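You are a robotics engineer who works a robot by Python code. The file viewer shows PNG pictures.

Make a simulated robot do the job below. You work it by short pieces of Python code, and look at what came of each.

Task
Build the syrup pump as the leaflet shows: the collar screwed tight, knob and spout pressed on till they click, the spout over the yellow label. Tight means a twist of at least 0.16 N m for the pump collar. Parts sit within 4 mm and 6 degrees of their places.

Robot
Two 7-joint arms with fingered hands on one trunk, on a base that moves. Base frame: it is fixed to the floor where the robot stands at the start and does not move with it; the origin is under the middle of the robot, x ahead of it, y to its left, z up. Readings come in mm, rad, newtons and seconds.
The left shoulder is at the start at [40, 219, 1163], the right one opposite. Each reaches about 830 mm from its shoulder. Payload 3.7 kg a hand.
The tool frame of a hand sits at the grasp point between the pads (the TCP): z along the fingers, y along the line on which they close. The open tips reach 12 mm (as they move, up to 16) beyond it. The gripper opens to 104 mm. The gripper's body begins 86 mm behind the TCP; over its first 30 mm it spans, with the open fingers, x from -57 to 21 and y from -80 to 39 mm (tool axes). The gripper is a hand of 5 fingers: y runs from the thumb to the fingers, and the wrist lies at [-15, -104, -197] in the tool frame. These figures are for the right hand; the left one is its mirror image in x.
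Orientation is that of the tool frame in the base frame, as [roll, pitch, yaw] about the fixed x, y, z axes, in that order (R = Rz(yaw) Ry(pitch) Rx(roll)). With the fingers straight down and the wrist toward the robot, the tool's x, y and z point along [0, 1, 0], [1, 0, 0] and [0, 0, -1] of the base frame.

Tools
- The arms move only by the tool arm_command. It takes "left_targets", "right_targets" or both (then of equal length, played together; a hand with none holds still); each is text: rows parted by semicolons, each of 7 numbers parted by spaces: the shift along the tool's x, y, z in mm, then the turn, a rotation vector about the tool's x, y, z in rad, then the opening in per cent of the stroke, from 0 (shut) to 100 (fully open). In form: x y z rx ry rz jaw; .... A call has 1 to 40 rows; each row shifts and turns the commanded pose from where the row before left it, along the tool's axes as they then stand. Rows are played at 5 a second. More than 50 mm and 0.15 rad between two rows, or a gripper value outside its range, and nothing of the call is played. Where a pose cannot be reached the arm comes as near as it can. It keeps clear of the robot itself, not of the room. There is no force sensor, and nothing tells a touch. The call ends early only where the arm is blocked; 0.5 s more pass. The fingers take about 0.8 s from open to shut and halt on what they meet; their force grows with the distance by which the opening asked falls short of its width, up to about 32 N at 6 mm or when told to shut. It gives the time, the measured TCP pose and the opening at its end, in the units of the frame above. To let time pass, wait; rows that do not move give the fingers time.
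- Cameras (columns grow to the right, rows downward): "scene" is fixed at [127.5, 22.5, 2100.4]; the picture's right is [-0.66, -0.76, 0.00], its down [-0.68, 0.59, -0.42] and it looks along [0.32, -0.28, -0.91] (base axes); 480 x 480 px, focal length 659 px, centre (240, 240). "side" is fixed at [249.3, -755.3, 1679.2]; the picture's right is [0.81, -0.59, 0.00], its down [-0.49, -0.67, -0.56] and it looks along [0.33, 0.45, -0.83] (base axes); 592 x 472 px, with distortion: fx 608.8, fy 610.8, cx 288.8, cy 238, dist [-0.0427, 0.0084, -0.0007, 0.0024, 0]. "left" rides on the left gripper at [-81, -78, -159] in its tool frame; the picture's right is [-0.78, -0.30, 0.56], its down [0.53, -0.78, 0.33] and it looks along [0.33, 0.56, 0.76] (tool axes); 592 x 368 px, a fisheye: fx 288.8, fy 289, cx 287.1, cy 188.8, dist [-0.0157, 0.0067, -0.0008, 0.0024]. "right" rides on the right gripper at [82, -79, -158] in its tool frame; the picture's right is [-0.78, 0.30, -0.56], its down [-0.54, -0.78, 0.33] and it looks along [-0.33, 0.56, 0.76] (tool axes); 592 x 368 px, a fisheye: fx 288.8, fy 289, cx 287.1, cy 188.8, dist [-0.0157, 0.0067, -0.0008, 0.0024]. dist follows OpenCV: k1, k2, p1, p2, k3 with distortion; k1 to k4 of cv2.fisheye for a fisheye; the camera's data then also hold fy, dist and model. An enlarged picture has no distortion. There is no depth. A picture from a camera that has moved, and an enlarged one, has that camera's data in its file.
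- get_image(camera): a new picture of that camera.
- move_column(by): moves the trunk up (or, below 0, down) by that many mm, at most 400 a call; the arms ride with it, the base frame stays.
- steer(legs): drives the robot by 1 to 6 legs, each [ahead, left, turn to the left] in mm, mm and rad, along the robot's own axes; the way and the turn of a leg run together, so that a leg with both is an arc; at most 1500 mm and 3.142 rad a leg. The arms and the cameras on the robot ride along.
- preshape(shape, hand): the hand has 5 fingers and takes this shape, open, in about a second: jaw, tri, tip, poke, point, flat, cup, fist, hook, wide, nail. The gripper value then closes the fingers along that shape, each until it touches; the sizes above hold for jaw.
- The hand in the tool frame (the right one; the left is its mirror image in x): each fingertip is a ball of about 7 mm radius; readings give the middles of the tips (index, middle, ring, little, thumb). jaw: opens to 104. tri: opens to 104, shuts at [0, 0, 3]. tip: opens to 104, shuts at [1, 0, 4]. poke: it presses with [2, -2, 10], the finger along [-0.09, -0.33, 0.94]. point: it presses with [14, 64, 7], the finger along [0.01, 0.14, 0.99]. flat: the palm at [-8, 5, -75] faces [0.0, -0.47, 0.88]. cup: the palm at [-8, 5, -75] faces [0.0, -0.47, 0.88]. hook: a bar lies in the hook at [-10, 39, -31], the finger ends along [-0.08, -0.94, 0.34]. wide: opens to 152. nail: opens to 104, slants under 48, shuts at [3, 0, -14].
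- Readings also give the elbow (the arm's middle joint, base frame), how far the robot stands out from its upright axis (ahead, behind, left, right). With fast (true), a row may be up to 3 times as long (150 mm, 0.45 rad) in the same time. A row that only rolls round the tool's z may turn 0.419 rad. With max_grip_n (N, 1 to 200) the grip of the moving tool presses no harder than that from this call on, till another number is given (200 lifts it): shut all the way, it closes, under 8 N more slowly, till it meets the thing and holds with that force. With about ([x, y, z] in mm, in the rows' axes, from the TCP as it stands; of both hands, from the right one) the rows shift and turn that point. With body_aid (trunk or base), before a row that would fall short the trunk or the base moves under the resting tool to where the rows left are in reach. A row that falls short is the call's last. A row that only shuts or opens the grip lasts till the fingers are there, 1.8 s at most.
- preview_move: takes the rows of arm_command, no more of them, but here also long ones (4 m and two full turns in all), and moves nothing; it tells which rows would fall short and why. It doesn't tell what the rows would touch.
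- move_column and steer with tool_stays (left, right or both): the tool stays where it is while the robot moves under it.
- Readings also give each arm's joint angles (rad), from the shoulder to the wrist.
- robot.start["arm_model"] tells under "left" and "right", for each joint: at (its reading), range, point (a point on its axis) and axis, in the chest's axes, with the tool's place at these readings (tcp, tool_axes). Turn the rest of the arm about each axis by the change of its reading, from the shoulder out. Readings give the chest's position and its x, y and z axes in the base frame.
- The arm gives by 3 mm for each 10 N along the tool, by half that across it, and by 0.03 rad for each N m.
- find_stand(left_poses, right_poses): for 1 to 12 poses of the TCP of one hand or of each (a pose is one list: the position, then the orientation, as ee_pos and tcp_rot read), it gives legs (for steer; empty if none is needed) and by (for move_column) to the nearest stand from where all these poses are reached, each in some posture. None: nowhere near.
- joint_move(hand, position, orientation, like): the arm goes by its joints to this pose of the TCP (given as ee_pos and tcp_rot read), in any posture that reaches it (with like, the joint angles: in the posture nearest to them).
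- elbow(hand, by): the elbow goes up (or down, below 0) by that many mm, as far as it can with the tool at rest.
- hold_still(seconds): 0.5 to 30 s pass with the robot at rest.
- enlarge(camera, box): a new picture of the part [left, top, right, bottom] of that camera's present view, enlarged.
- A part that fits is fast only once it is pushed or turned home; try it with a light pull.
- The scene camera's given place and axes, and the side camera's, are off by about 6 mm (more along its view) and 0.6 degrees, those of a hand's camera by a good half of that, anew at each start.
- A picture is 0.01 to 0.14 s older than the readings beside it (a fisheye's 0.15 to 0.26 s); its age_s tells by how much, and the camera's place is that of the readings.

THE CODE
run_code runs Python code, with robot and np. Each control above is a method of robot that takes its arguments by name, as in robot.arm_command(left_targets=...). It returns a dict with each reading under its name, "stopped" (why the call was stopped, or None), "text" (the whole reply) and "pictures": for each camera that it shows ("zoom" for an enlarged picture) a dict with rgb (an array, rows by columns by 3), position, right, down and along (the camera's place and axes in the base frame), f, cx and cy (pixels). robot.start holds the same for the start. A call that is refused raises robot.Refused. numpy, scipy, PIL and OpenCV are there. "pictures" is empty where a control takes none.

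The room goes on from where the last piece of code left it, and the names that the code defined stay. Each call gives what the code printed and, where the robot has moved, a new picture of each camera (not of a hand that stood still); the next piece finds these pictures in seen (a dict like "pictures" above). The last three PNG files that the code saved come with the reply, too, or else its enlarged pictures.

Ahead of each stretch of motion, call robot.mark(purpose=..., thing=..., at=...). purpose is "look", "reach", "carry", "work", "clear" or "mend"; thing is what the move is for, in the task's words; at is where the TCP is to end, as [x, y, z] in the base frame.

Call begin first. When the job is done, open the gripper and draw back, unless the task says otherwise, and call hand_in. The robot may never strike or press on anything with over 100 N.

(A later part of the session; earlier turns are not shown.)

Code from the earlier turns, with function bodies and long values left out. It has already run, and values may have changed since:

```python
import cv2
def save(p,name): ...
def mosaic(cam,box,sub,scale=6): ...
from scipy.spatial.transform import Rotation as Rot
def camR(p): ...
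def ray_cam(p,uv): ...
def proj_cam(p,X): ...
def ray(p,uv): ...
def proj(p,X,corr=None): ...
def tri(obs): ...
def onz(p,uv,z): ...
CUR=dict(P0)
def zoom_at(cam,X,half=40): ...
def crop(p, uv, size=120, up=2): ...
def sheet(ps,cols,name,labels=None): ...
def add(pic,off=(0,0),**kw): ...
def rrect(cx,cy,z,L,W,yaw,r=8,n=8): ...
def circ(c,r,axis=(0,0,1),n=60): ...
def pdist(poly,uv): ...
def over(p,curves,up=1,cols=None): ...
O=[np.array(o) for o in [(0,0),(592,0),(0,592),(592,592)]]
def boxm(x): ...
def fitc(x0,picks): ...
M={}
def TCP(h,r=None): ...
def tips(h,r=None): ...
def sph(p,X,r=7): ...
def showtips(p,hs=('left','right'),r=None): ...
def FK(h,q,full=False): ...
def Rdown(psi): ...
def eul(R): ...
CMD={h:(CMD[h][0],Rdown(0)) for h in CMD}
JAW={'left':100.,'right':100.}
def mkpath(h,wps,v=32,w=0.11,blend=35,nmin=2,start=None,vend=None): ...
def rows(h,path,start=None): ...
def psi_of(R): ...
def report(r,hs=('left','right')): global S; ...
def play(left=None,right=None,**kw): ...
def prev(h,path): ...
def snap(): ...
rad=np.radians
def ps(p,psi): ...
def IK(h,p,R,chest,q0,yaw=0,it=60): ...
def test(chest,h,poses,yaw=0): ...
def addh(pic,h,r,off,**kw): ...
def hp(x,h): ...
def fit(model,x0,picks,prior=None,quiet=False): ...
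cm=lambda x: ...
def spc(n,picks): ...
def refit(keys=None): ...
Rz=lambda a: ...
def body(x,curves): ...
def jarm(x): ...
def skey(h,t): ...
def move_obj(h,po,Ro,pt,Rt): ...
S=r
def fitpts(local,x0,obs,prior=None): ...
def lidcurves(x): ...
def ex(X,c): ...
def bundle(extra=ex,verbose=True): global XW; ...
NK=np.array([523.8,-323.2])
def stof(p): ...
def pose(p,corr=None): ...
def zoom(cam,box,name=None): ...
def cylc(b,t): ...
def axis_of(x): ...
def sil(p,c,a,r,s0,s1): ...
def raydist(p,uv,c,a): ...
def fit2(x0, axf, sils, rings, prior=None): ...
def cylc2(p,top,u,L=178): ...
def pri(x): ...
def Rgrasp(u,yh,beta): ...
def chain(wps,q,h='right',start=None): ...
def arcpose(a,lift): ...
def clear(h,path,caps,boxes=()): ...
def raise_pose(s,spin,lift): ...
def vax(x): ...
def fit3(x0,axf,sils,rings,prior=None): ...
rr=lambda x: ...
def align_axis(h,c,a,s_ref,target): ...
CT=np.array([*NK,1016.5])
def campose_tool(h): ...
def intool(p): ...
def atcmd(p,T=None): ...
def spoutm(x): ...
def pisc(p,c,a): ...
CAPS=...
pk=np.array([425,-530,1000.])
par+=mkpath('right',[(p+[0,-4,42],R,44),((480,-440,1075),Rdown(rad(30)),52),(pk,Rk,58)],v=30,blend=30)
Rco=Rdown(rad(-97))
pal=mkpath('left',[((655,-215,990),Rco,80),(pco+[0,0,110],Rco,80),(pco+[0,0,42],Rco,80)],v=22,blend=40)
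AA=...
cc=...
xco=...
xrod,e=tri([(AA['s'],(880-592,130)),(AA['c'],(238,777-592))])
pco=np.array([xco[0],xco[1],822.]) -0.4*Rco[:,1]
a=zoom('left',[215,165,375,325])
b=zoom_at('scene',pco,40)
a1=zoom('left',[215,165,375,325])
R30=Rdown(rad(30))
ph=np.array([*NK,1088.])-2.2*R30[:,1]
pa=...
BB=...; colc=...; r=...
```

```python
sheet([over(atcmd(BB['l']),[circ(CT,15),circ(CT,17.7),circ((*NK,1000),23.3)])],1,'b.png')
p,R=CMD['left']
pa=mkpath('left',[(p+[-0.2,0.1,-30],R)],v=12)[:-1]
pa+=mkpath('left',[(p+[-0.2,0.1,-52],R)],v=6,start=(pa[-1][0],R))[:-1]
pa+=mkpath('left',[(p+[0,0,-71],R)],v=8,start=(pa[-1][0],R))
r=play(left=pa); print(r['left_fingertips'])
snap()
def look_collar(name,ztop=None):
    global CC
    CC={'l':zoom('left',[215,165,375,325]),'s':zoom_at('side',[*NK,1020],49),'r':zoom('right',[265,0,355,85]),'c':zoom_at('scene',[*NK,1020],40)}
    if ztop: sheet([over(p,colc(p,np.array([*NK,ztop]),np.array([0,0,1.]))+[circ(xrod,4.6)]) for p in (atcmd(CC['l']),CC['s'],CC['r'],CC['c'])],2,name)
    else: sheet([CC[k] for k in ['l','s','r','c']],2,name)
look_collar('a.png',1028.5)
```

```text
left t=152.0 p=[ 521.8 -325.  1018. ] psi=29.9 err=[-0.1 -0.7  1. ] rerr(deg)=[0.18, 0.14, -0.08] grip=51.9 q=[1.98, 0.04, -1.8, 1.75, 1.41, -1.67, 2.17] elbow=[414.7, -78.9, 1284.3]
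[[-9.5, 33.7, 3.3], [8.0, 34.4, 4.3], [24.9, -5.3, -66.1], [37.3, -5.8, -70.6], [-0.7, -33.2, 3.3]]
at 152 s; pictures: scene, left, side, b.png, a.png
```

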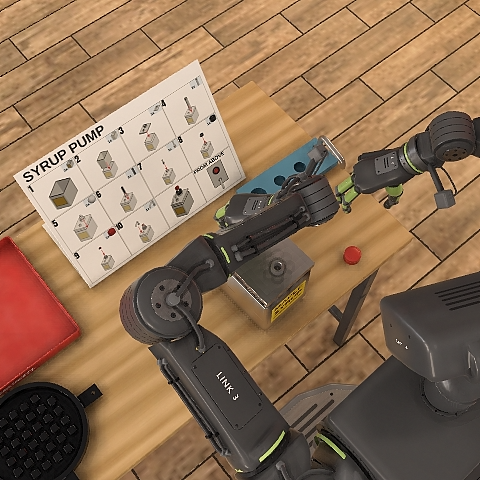

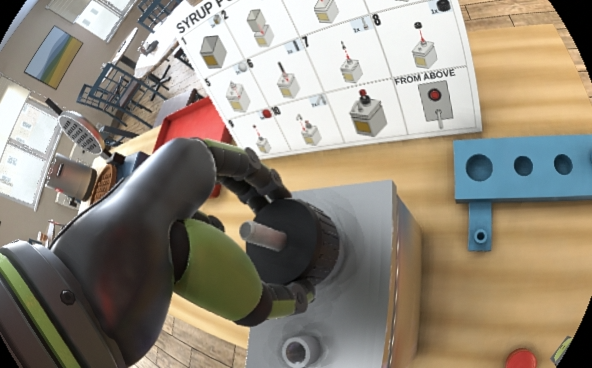

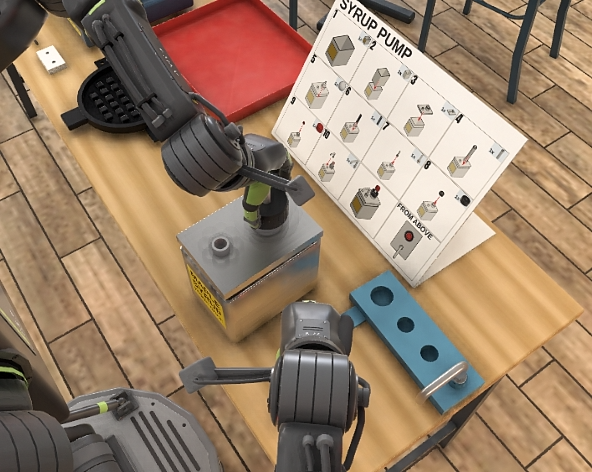

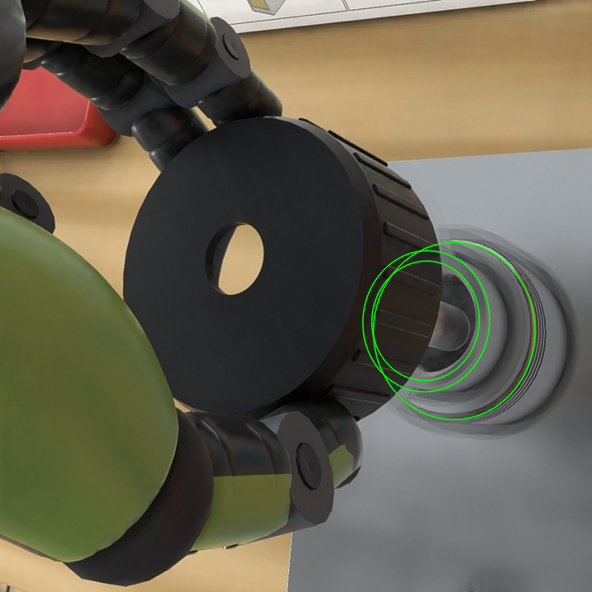

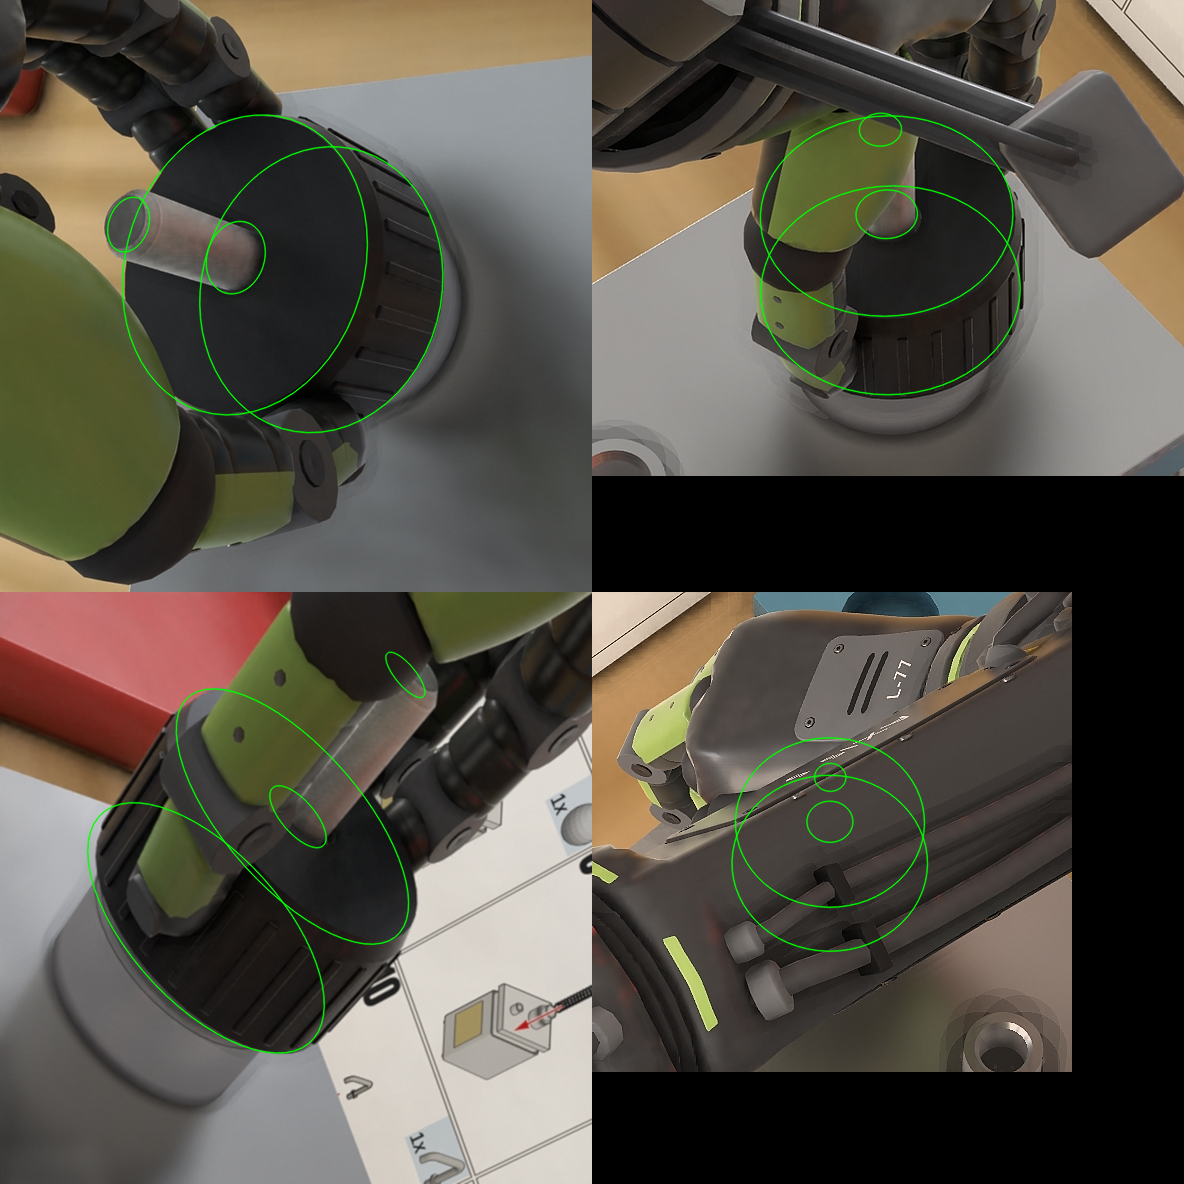

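```python
p,R=CMD['left']
r=play(left=mkpath('left',[(p+[-0.4,0.3,-5.5],R)],v=3)); print(r['left_fingertips'])
snap(); look_collar('a.png',1023)
```

```text
left t=153.2 p=[ 521.8 -324.2 1015.1] psi=30.0 err=[ 0.3 -0.2  3.6] rerr(deg)=[0.07, -0.0, -0.02] grip=52.0 q=[1.98, 0.05, -1.8, 1.76, 1.4, -1.67, 2.18] elbow=[415.6, -74.6, 1284.4]
[[-9.3, 34.1, 4.1], [9.2, 35.2, 3.9], [24.9, -5.3, -66.1], [37.3, -5.8, -70.6], [0.2, -33.0, 3.3]]
at 153 s; pictures: scene, side, a.png
```

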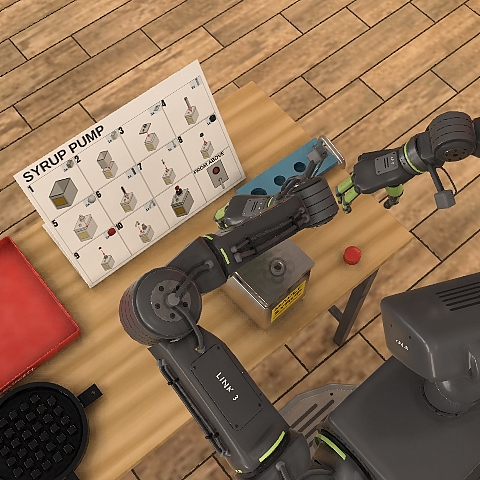

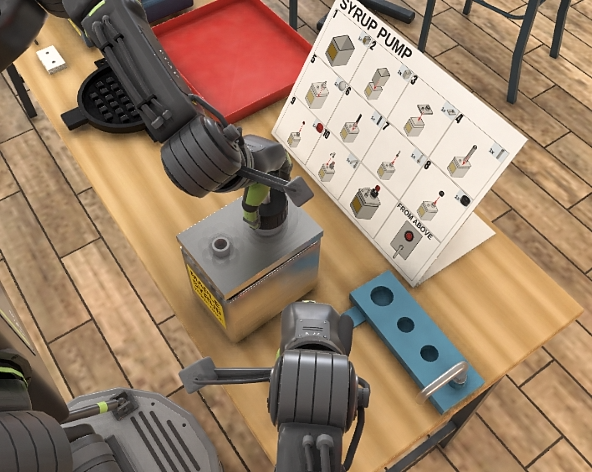

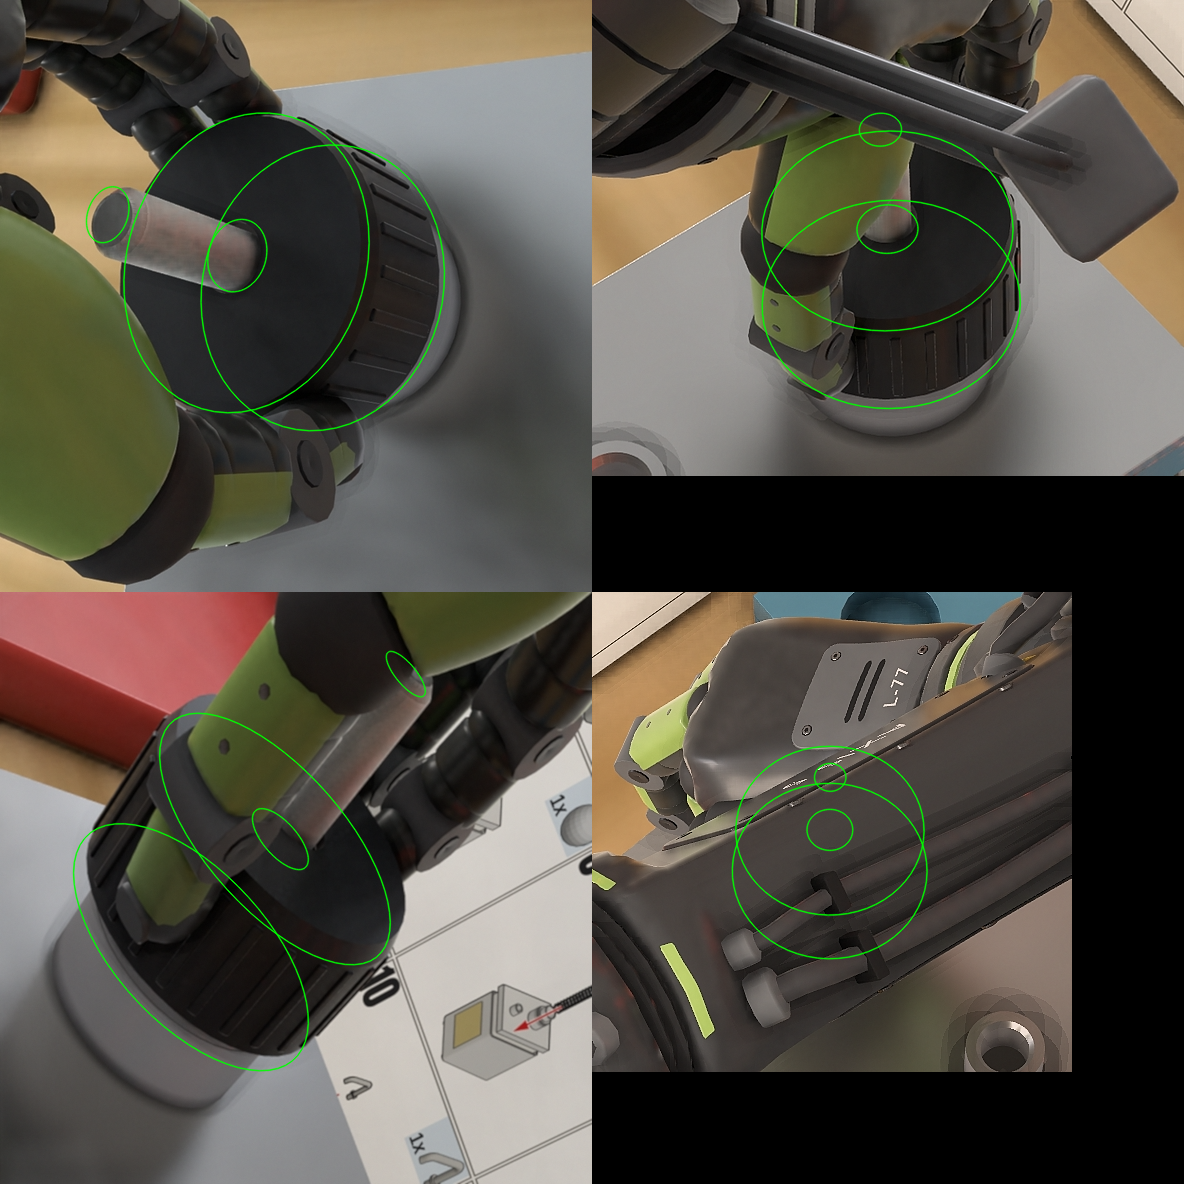

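```python
def collar_z(p=None):
    # height of collar's bottom edge, seen by the side camera, over a few columns
    p=p or CC['s']; g=cv2.GaussianBlur(p['rgb'].astype(float).mean(2),(0,0),0.8); out=[]
    for ang in np.radians(np.arange(-150,-85,8)):
        zs=np.arange(985,1004,0.1); P=np.c_[np.full(len(zs),NK[0]+30*np.cos(ang)),np.full(len(zs),NK[1]+30*np.sin(ang)),zs]
        uv=proj(p,P)-.5; v=cv2.remap(g.astype(np.float32),uv[:,0].astype(np.float32)[None],uv[:,1].astype(np.float32)[None],cv2.INTER_LINEAR)[0]
        d=-np.gradient(v); out.append(round(float(zs[d.argmax()]),1))
    return out
print(collar_z())
robot.mark(purpose='work',thing='collar',at=[*NK,1009])
AX=CMD['left'][0][:2]+(CMD['left'][1]@[0,2.2,0])[:2]; print(AX)
def turn_path(h,ang,dz,w=0.14,jaw=None,ax=None,start=None):
    p,R=start or CMD[h]; ax=np.r_[AX if ax is None else ax,0]; n=int(np.ceil(abs(ang)/w+1.5))
    wts=np.array([min(1,(i+.7)/2,(n-1-i+.5)/2) for i in range(n)]); ss=np.cumsum(wts)/wts.sum()
    return [(ax+Rz(ang*s)@(p-ax)+[0,0,dz*s],Rz(ang*s)@R,JAW[h] if jaw is None else jaw) for s in ss]
pa=turn_path('left',rad(-170),0); print(prev('left',pa))
r=play(left=turn_path('left',rad(-85),0.2)); print(r['left_fingertips'])
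snap(); look_collar('a.png'); print(collar_z())
```

```text
[997.8, 998.7, 998.8, 998.9, 998.7, 998.8, 998.6, 999.0, 999.0]
[ 523.4 -322.9]
every row is in reach
left fingertips at the last pose, as now bent (base frame): [[492.0, -336.0, 1008.0], [504.0, -350.0, 1008.0], [545.0, -336.0, 1078.0], [553.0, -345.0, 1082.0], [550.0, -299.0, 1009.0]]
left t=156.1 p=[ 523.3 -320.7 1016.1] psi=-55.0 err=[1.2 0.4 4.4] rerr(deg)=[-0.04, -0.1, -0.05] grip=51.9 q=[1.85, 0.48, -1.74, 1.9, 1.47, -0.88, 0.56] elbow=[399.7, 58.3, 1244.0]
[[-9.3, 34.1, 4.1], [9.2, 35.2, 3.9], [24.9, -5.3, -66.1], [37.3, -5.8, -70.6], [-1.1, -32.0, 2.4]]
[998.4, 998.4, 998.5, 998.4, 998.4, 998.2, 998.2, 998.1, 998.3]
at 156 s; pictures: scene, left, side, a.png
```

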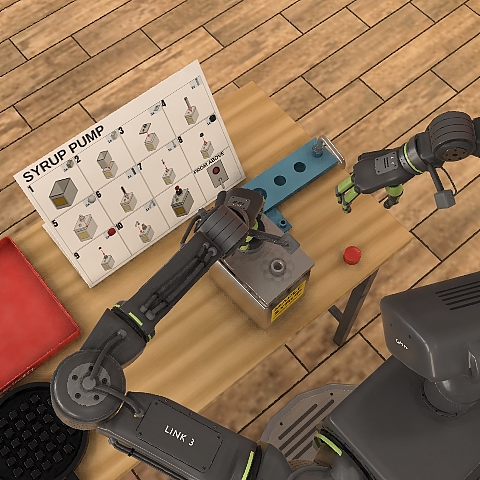

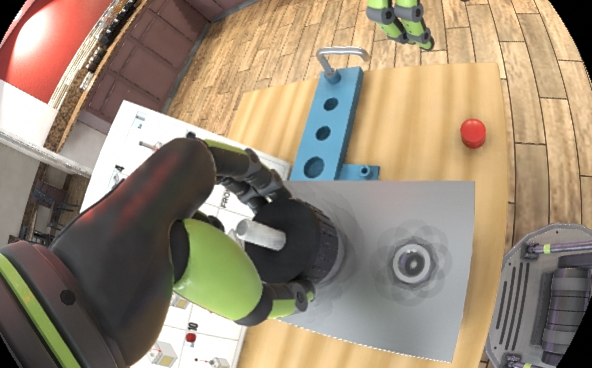

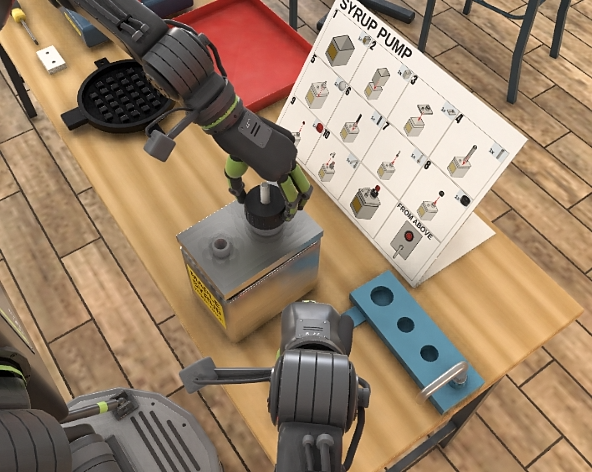

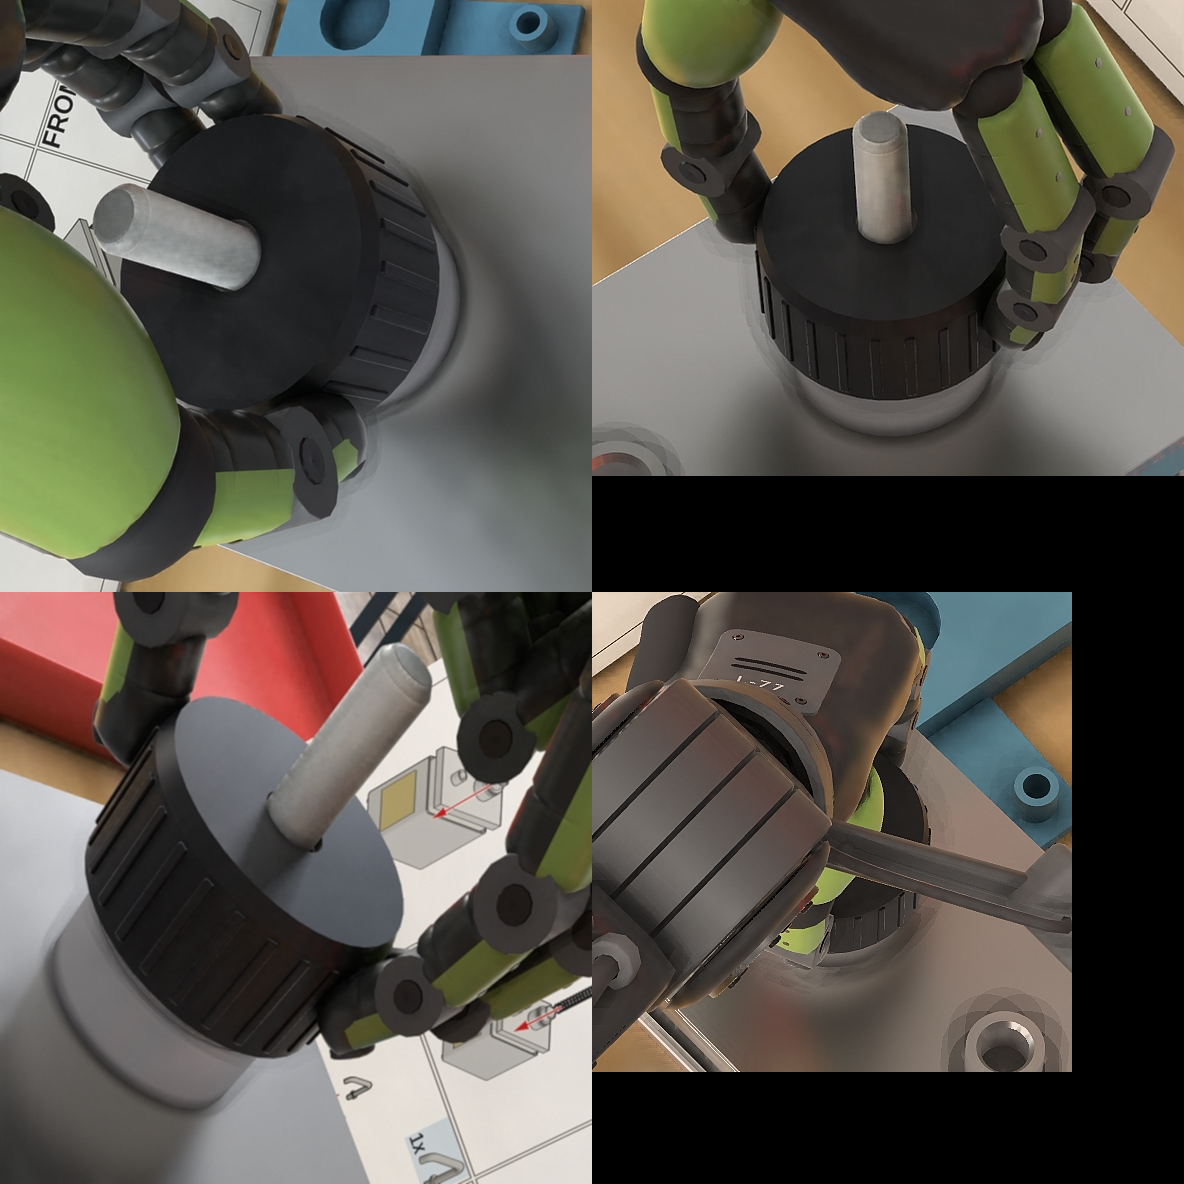

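```python
ribref=CC['l']
r=play(left=turn_path('left',rad(-90),-0.3)); print(r['left_fingertips'])
snap(); look_collar('a.png'); print(collar_z())
```

```text
left t=159.0 p=[ 525.8 -322.4 1014.9] psi=-144.8 err=[ 0.6 -0.8  3.5] rerr(deg)=[-0.55, 0.08, 0.17] grip=52.1 q=[1.59, 0.16, -1.44, 1.13, 2.18, -1.66, -1.49] elbow=[439.1, -39.2, 1179.4]
[[-9.3, 34.1, 4.1], [9.2, 35.2, 3.9], [24.9, -5.3, -66.1], [37.3, -5.8, -70.6], [-0.4, -31.9, 3.2]]
[985.5, 1003.8, 988.0, 1002.3, 997.9, 997.9, 998.2, 998.1, 998.3]
at 159 s; pictures: scene, left, side, a.png
```

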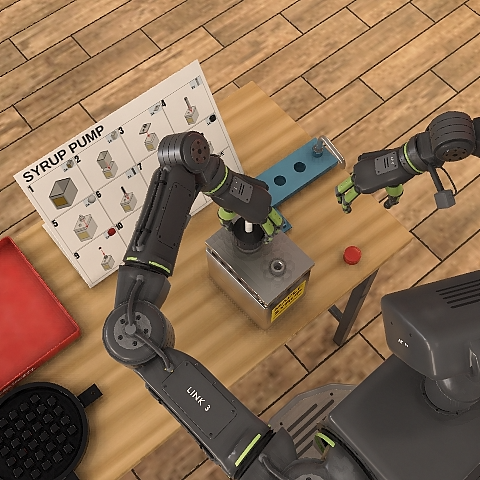

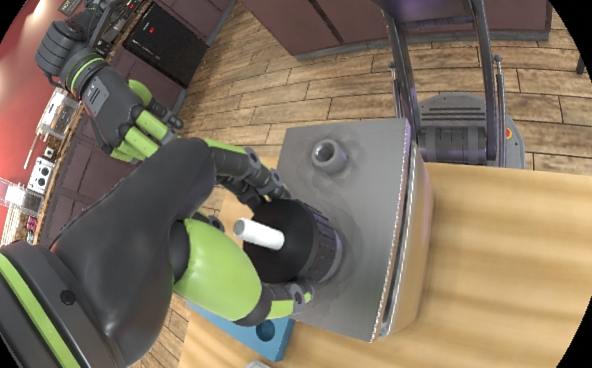

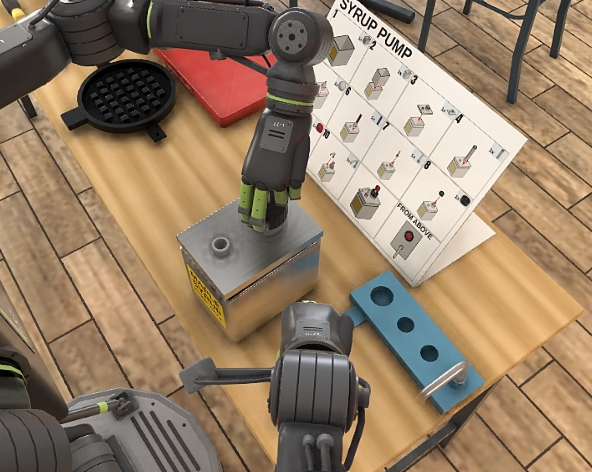

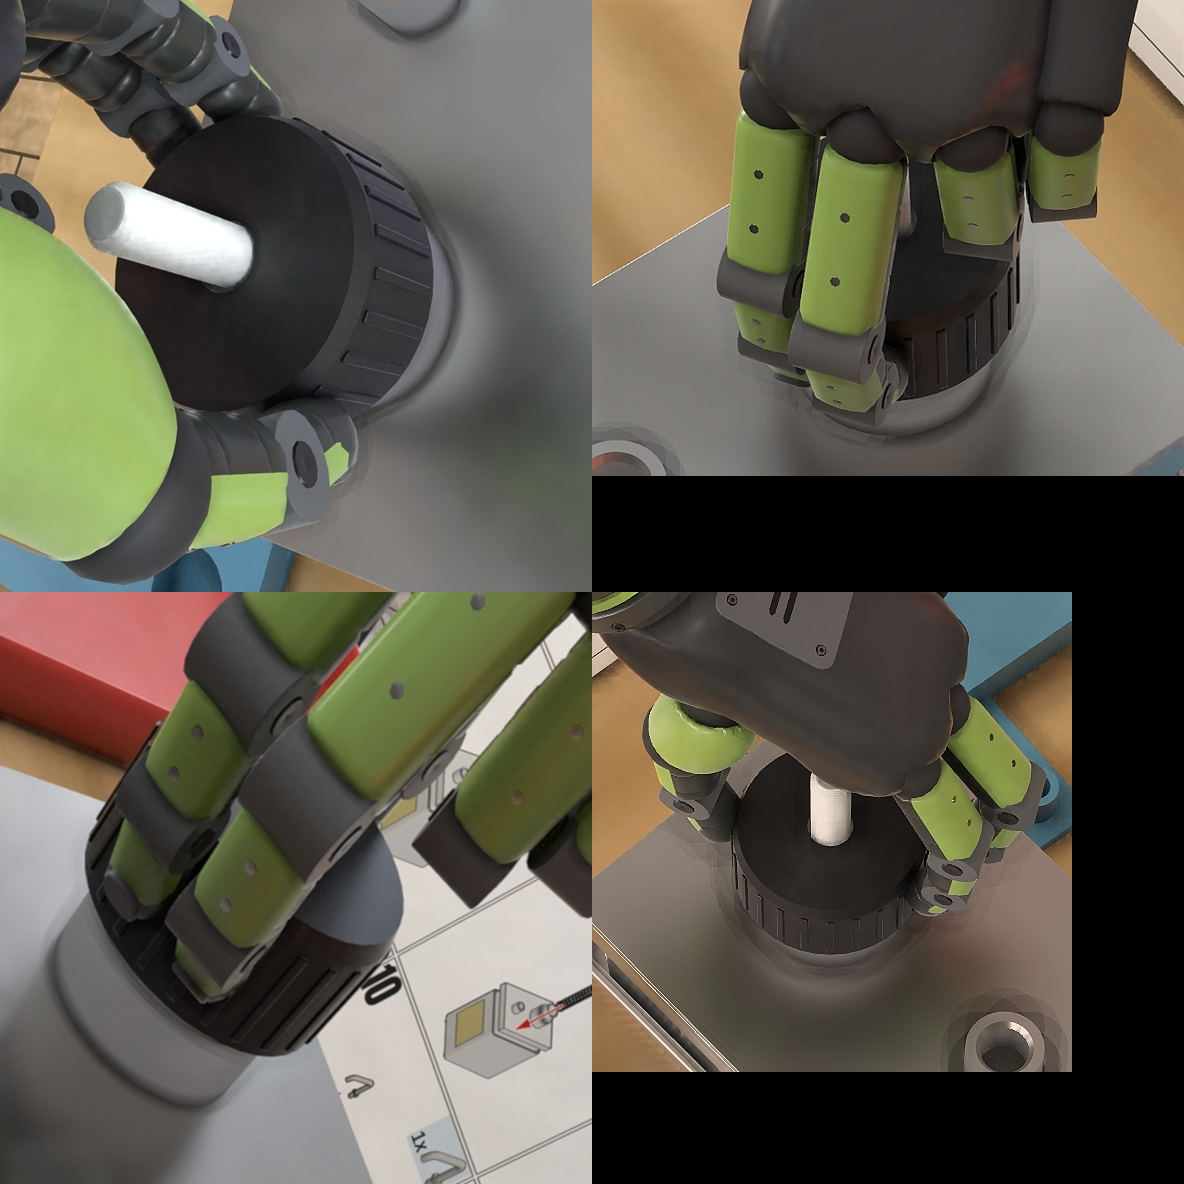

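```python
HIST=[CC]
def regrip(psi_to,zgrip,press=2.0,jo=72,jc=48):
    p,R=CMD['left']; ax=np.r_[AX,0]; ang=(rad(psi_to)-rad(psi_of(R)))%(2*np.pi)
    pc_=np.r_[AX,zgrip]
    pa=[(np.r_[p[:2],zgrip],R,60),(pc_,R,jo)]
    n=int(np.ceil(ang/0.3+1)); wts=np.array([min(1,(i+.7)/1.7,(n-1-i+.6)/1.7) for i in range(n)]); ss=np.cumsum(wts)/wts.sum()
    pa+=[(pc_,Rz(ang*s)@R,jo) for s in ss]
    R2=pa[-1][1]; p2=pc_-R2@[0,2.2,0]
    pa+=[(p2,R2,62),(p2,R2,jc),(p2-[0,0,press*.5],R2,jc)]
    return pa,(p2-[0,0,press*.5],R2)
def rows(h,path,start=None):
    p,R=start or CMD[h]; out=[]
    for q,Q,j in path:
        d=R.T@(q-p); rv=Rot.from_matrix(R.T@Q).as_rotvec()
        f=lambda x,n: '0' if abs(x)<0.5*10**-n else f'{x:.{n}f}'
        out.append(' '.join(f(x,3) for x in d)+' '+' '.join(f(x,5) for x in rv)+f' {j:.2f}'); p,R=q,Q
    return '; '.join(out)
pa,st=regrip(30,1013.8)
r=play(left=pa); print(r['left_fingertips'])
snap(); look_collar('b.png'); print(collar_z()); HIST.append(CC)
r=play(left=turn_path('left',rad(-175),-2.0)); print(r['left_fingertips'])
snap(); look_collar('a.png'); print(collar_z()); HIST.append(CC)
```

```text
left t=163.6 p=[ 522.7 -322.5 1014.1] psi=29.9 err=[1.2 1.5 1.3] rerr(deg)=[-0.1, 0.05, -0.14] grip=51.6 q=[2.02, 0.04, -1.85, 1.76, 1.44, -1.62, 2.19] elbow=[411.2, -75.7, 1298.5]
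[[-9.1, 34.0, 4.3], [8.4, 33.4, 3.8], [24.9, -6.1, -61.7], [36.3, -6.8, -68.0], [0.2, -33.1, 3.3]]
[997.6, 997.6, 997.5, 997.6, 997.6, 997.8, 997.8, 998.1, 998.3]
left t=168.7 p=[ 524.6 -321.6 1012.5] psi=-145.3 err=[-0.6  0.   1.7] rerr(deg)=[-0.26, 0.28, -0.29] grip=52.1 q=[1.61, 0.16, -1.47, 1.13, 2.22, -1.65, -1.5] elbow=[435.6, -44.3, 1177.8]
[[-9.1, 34.0, 4.3], [8.4, 33.4, 3.8], [25.1, -4.2, -66.8], [37.1, -6.8, -70.3], [0.3, -33.8, 3.2]]
[985.0, 1001.9, 985.1, 1001.2, 998.4, 999.1, 999.5, 1000.2, 1000.7]
at 169 s; pictures: scene, side, b.png, a.png
```

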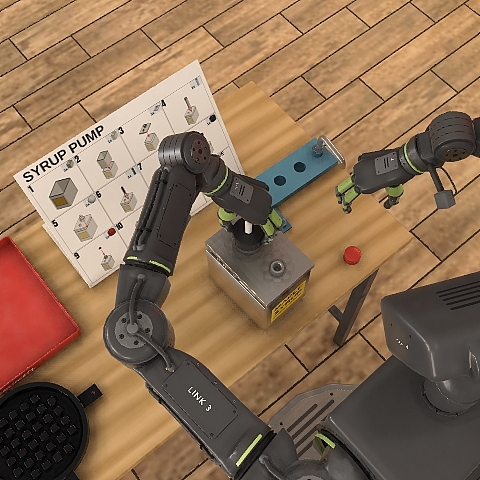

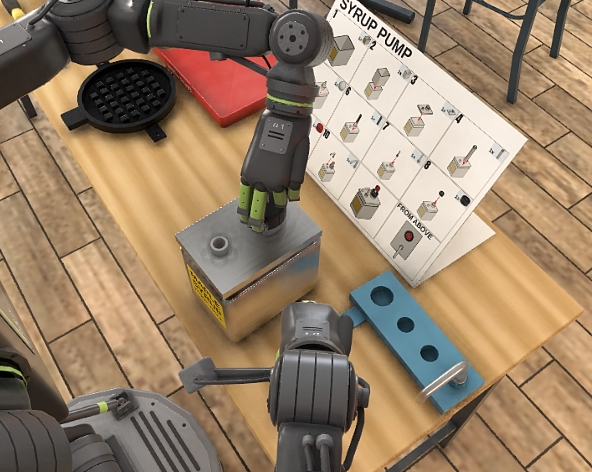

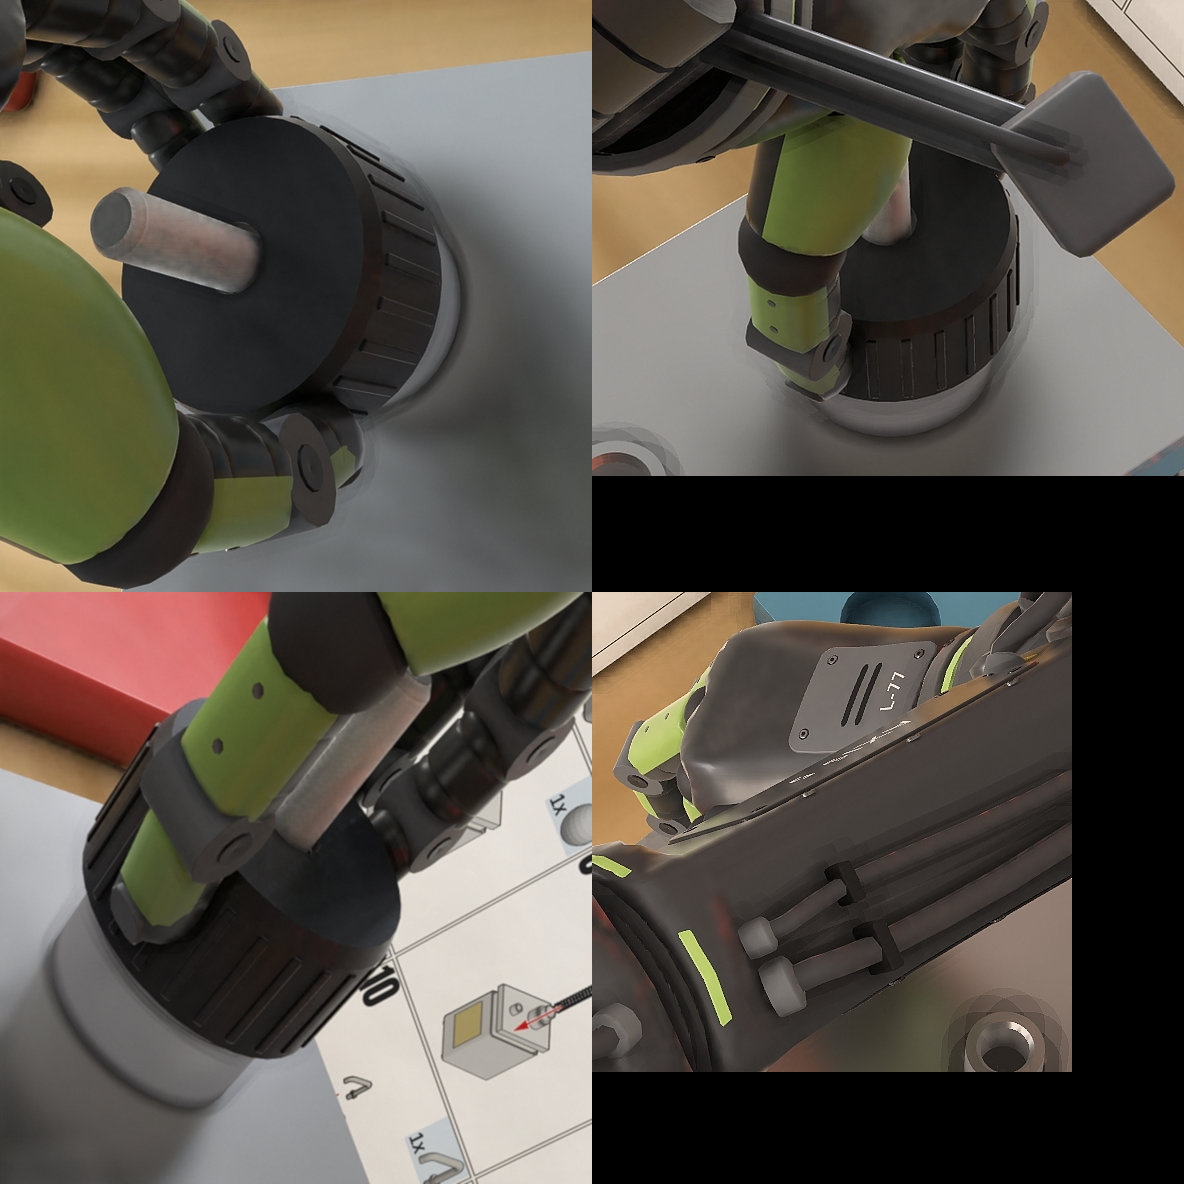

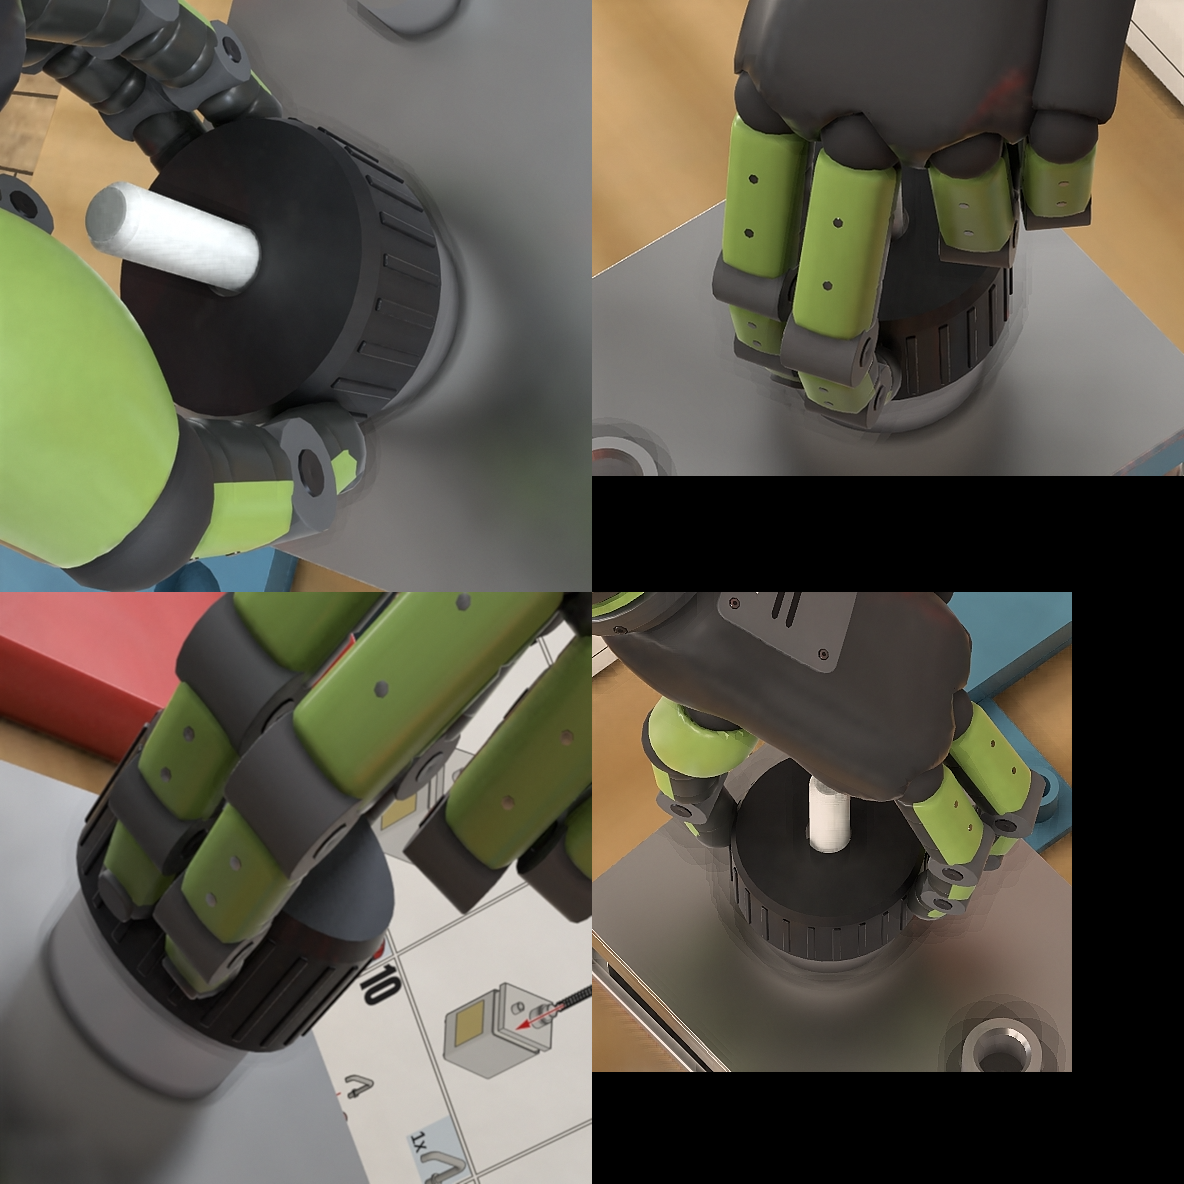

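```python
import inspect
print(CMD['left'][0], np.degrees(psi_of(CMD['left'][1])), JAW, AX)
print(HIST.keys() if hasattr(HIST,'keys') else len(HIST))
```

```text
[ 525.2 -321.6 1010.8] -8307.888029396936 {'left': 48, 'right': 58.0} [ 523.4 -322.9]
3
at 169 s; pictures: none, as the robot has not moved
```

```python
look_collar('c0.png')
snap()
print(collar_z())
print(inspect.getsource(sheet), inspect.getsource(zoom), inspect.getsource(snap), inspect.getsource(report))
sheet([CUR[k] for k in ['scene','side','left','right']],2,'c1.png')
```

```text
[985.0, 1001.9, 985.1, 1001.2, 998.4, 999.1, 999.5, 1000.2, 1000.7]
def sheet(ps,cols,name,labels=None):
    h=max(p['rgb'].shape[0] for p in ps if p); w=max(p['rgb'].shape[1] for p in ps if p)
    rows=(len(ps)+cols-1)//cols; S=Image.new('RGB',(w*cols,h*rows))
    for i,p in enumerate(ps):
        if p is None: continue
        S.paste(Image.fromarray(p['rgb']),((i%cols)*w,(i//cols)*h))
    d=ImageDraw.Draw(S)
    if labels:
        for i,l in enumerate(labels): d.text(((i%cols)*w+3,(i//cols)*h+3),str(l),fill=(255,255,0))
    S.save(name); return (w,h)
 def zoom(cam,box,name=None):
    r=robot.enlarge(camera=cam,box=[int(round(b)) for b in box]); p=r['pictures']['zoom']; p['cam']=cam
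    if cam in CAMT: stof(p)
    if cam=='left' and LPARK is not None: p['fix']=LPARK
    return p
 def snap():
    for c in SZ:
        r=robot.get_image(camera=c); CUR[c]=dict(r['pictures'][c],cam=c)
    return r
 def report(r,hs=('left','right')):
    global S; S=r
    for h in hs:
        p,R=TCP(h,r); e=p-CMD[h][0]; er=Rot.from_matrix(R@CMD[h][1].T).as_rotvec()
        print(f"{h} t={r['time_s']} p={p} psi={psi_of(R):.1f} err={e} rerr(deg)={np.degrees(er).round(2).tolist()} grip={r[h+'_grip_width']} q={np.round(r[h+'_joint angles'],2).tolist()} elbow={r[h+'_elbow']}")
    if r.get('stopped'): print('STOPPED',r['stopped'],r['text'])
at 169 s; pictures: c0.png, c1.png
```

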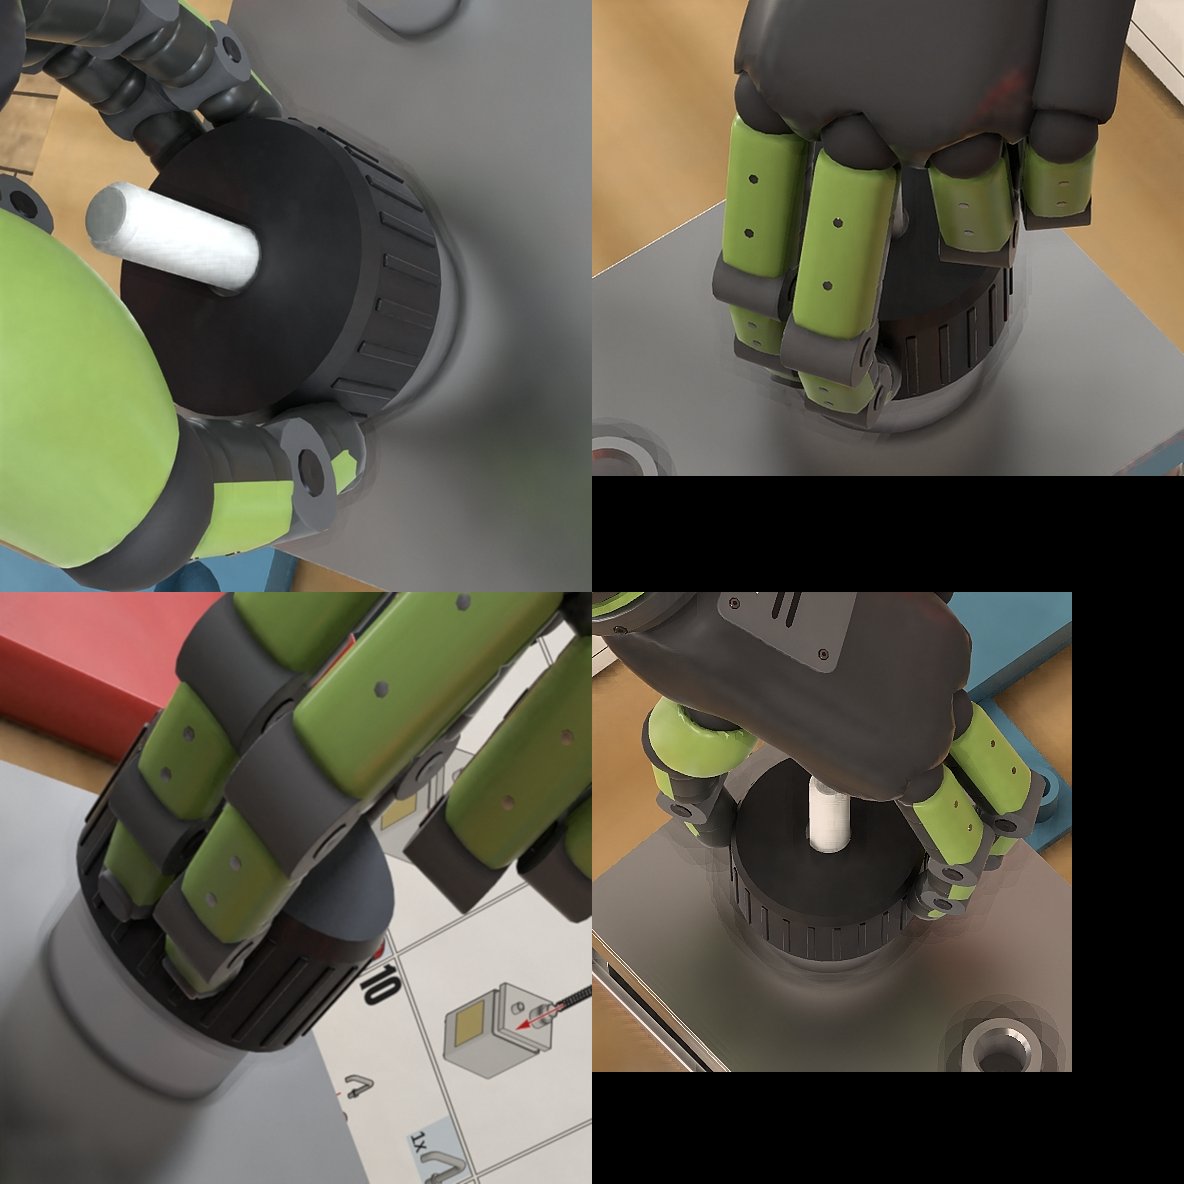

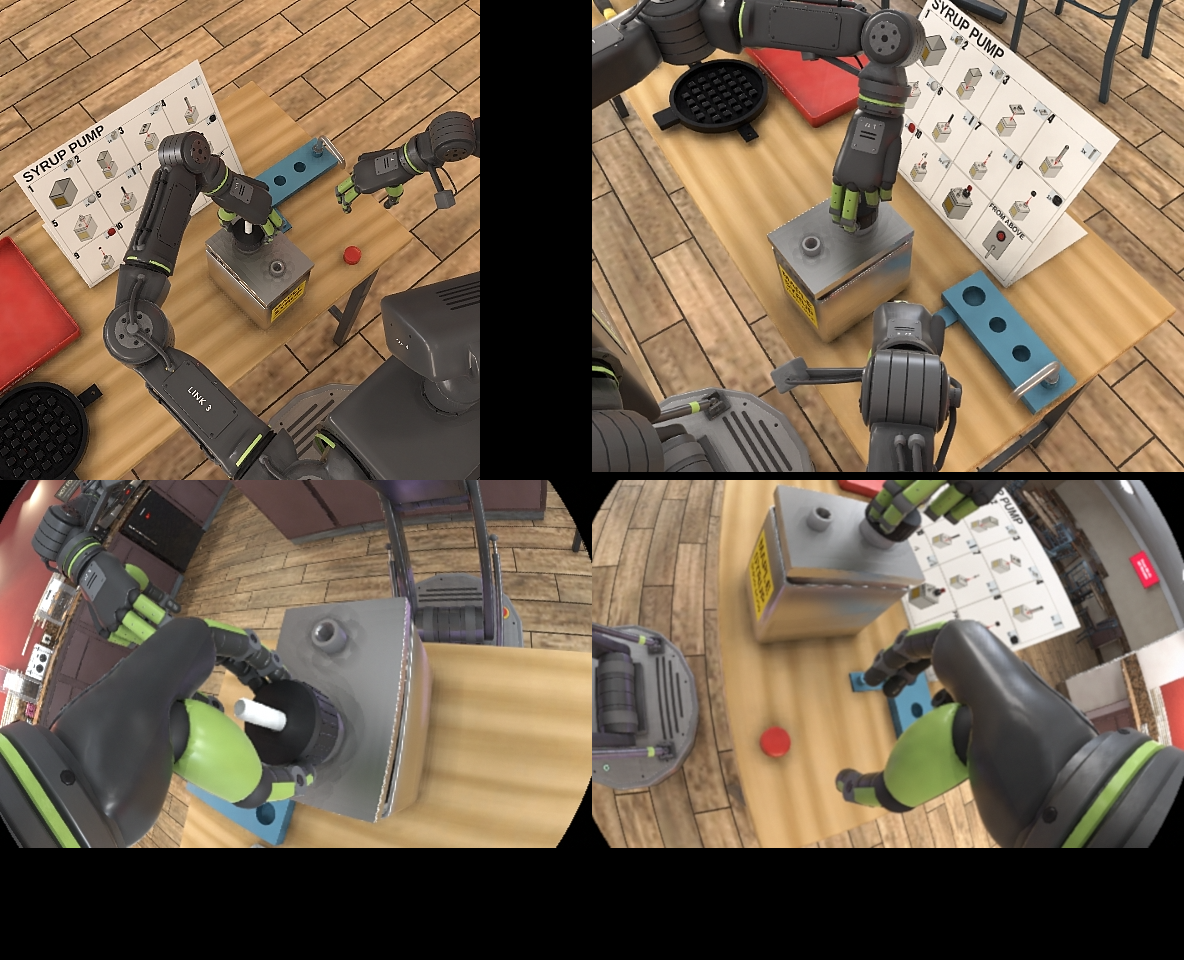

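```python
A=[zoom_at('scene',[490,-323,990],60),zoom_at('side',[490,-323,990],74),zoom('right',[170,0,350,120]),atcmd(zoom('left',[260,110,440,350]))]
LC=np.array([[577.5,-261.1,974.5],[580.3,-382.5,974.5],[409.7,-386.2,974.5],[406.8,-265.9,974.5],[577.5,-261.1,974.5]])
dens=lambda P,n=12:np.vstack([np.linspace(P[i],P[i+1],n) for i in range(len(P)-1)])
cv=[dens(LC),circ(M['boss2'][:3],12.3),circ(M['boss2'][:3],8.9)]+colc(None,np.array([*NK,1025]),np.array([0,0,1.]))+[circ(xrod,4.6)]
sheet([over(p,cv,up=1) for p in A],2,'a.png')
```

```text
at 169 s; pictures: a.png
```

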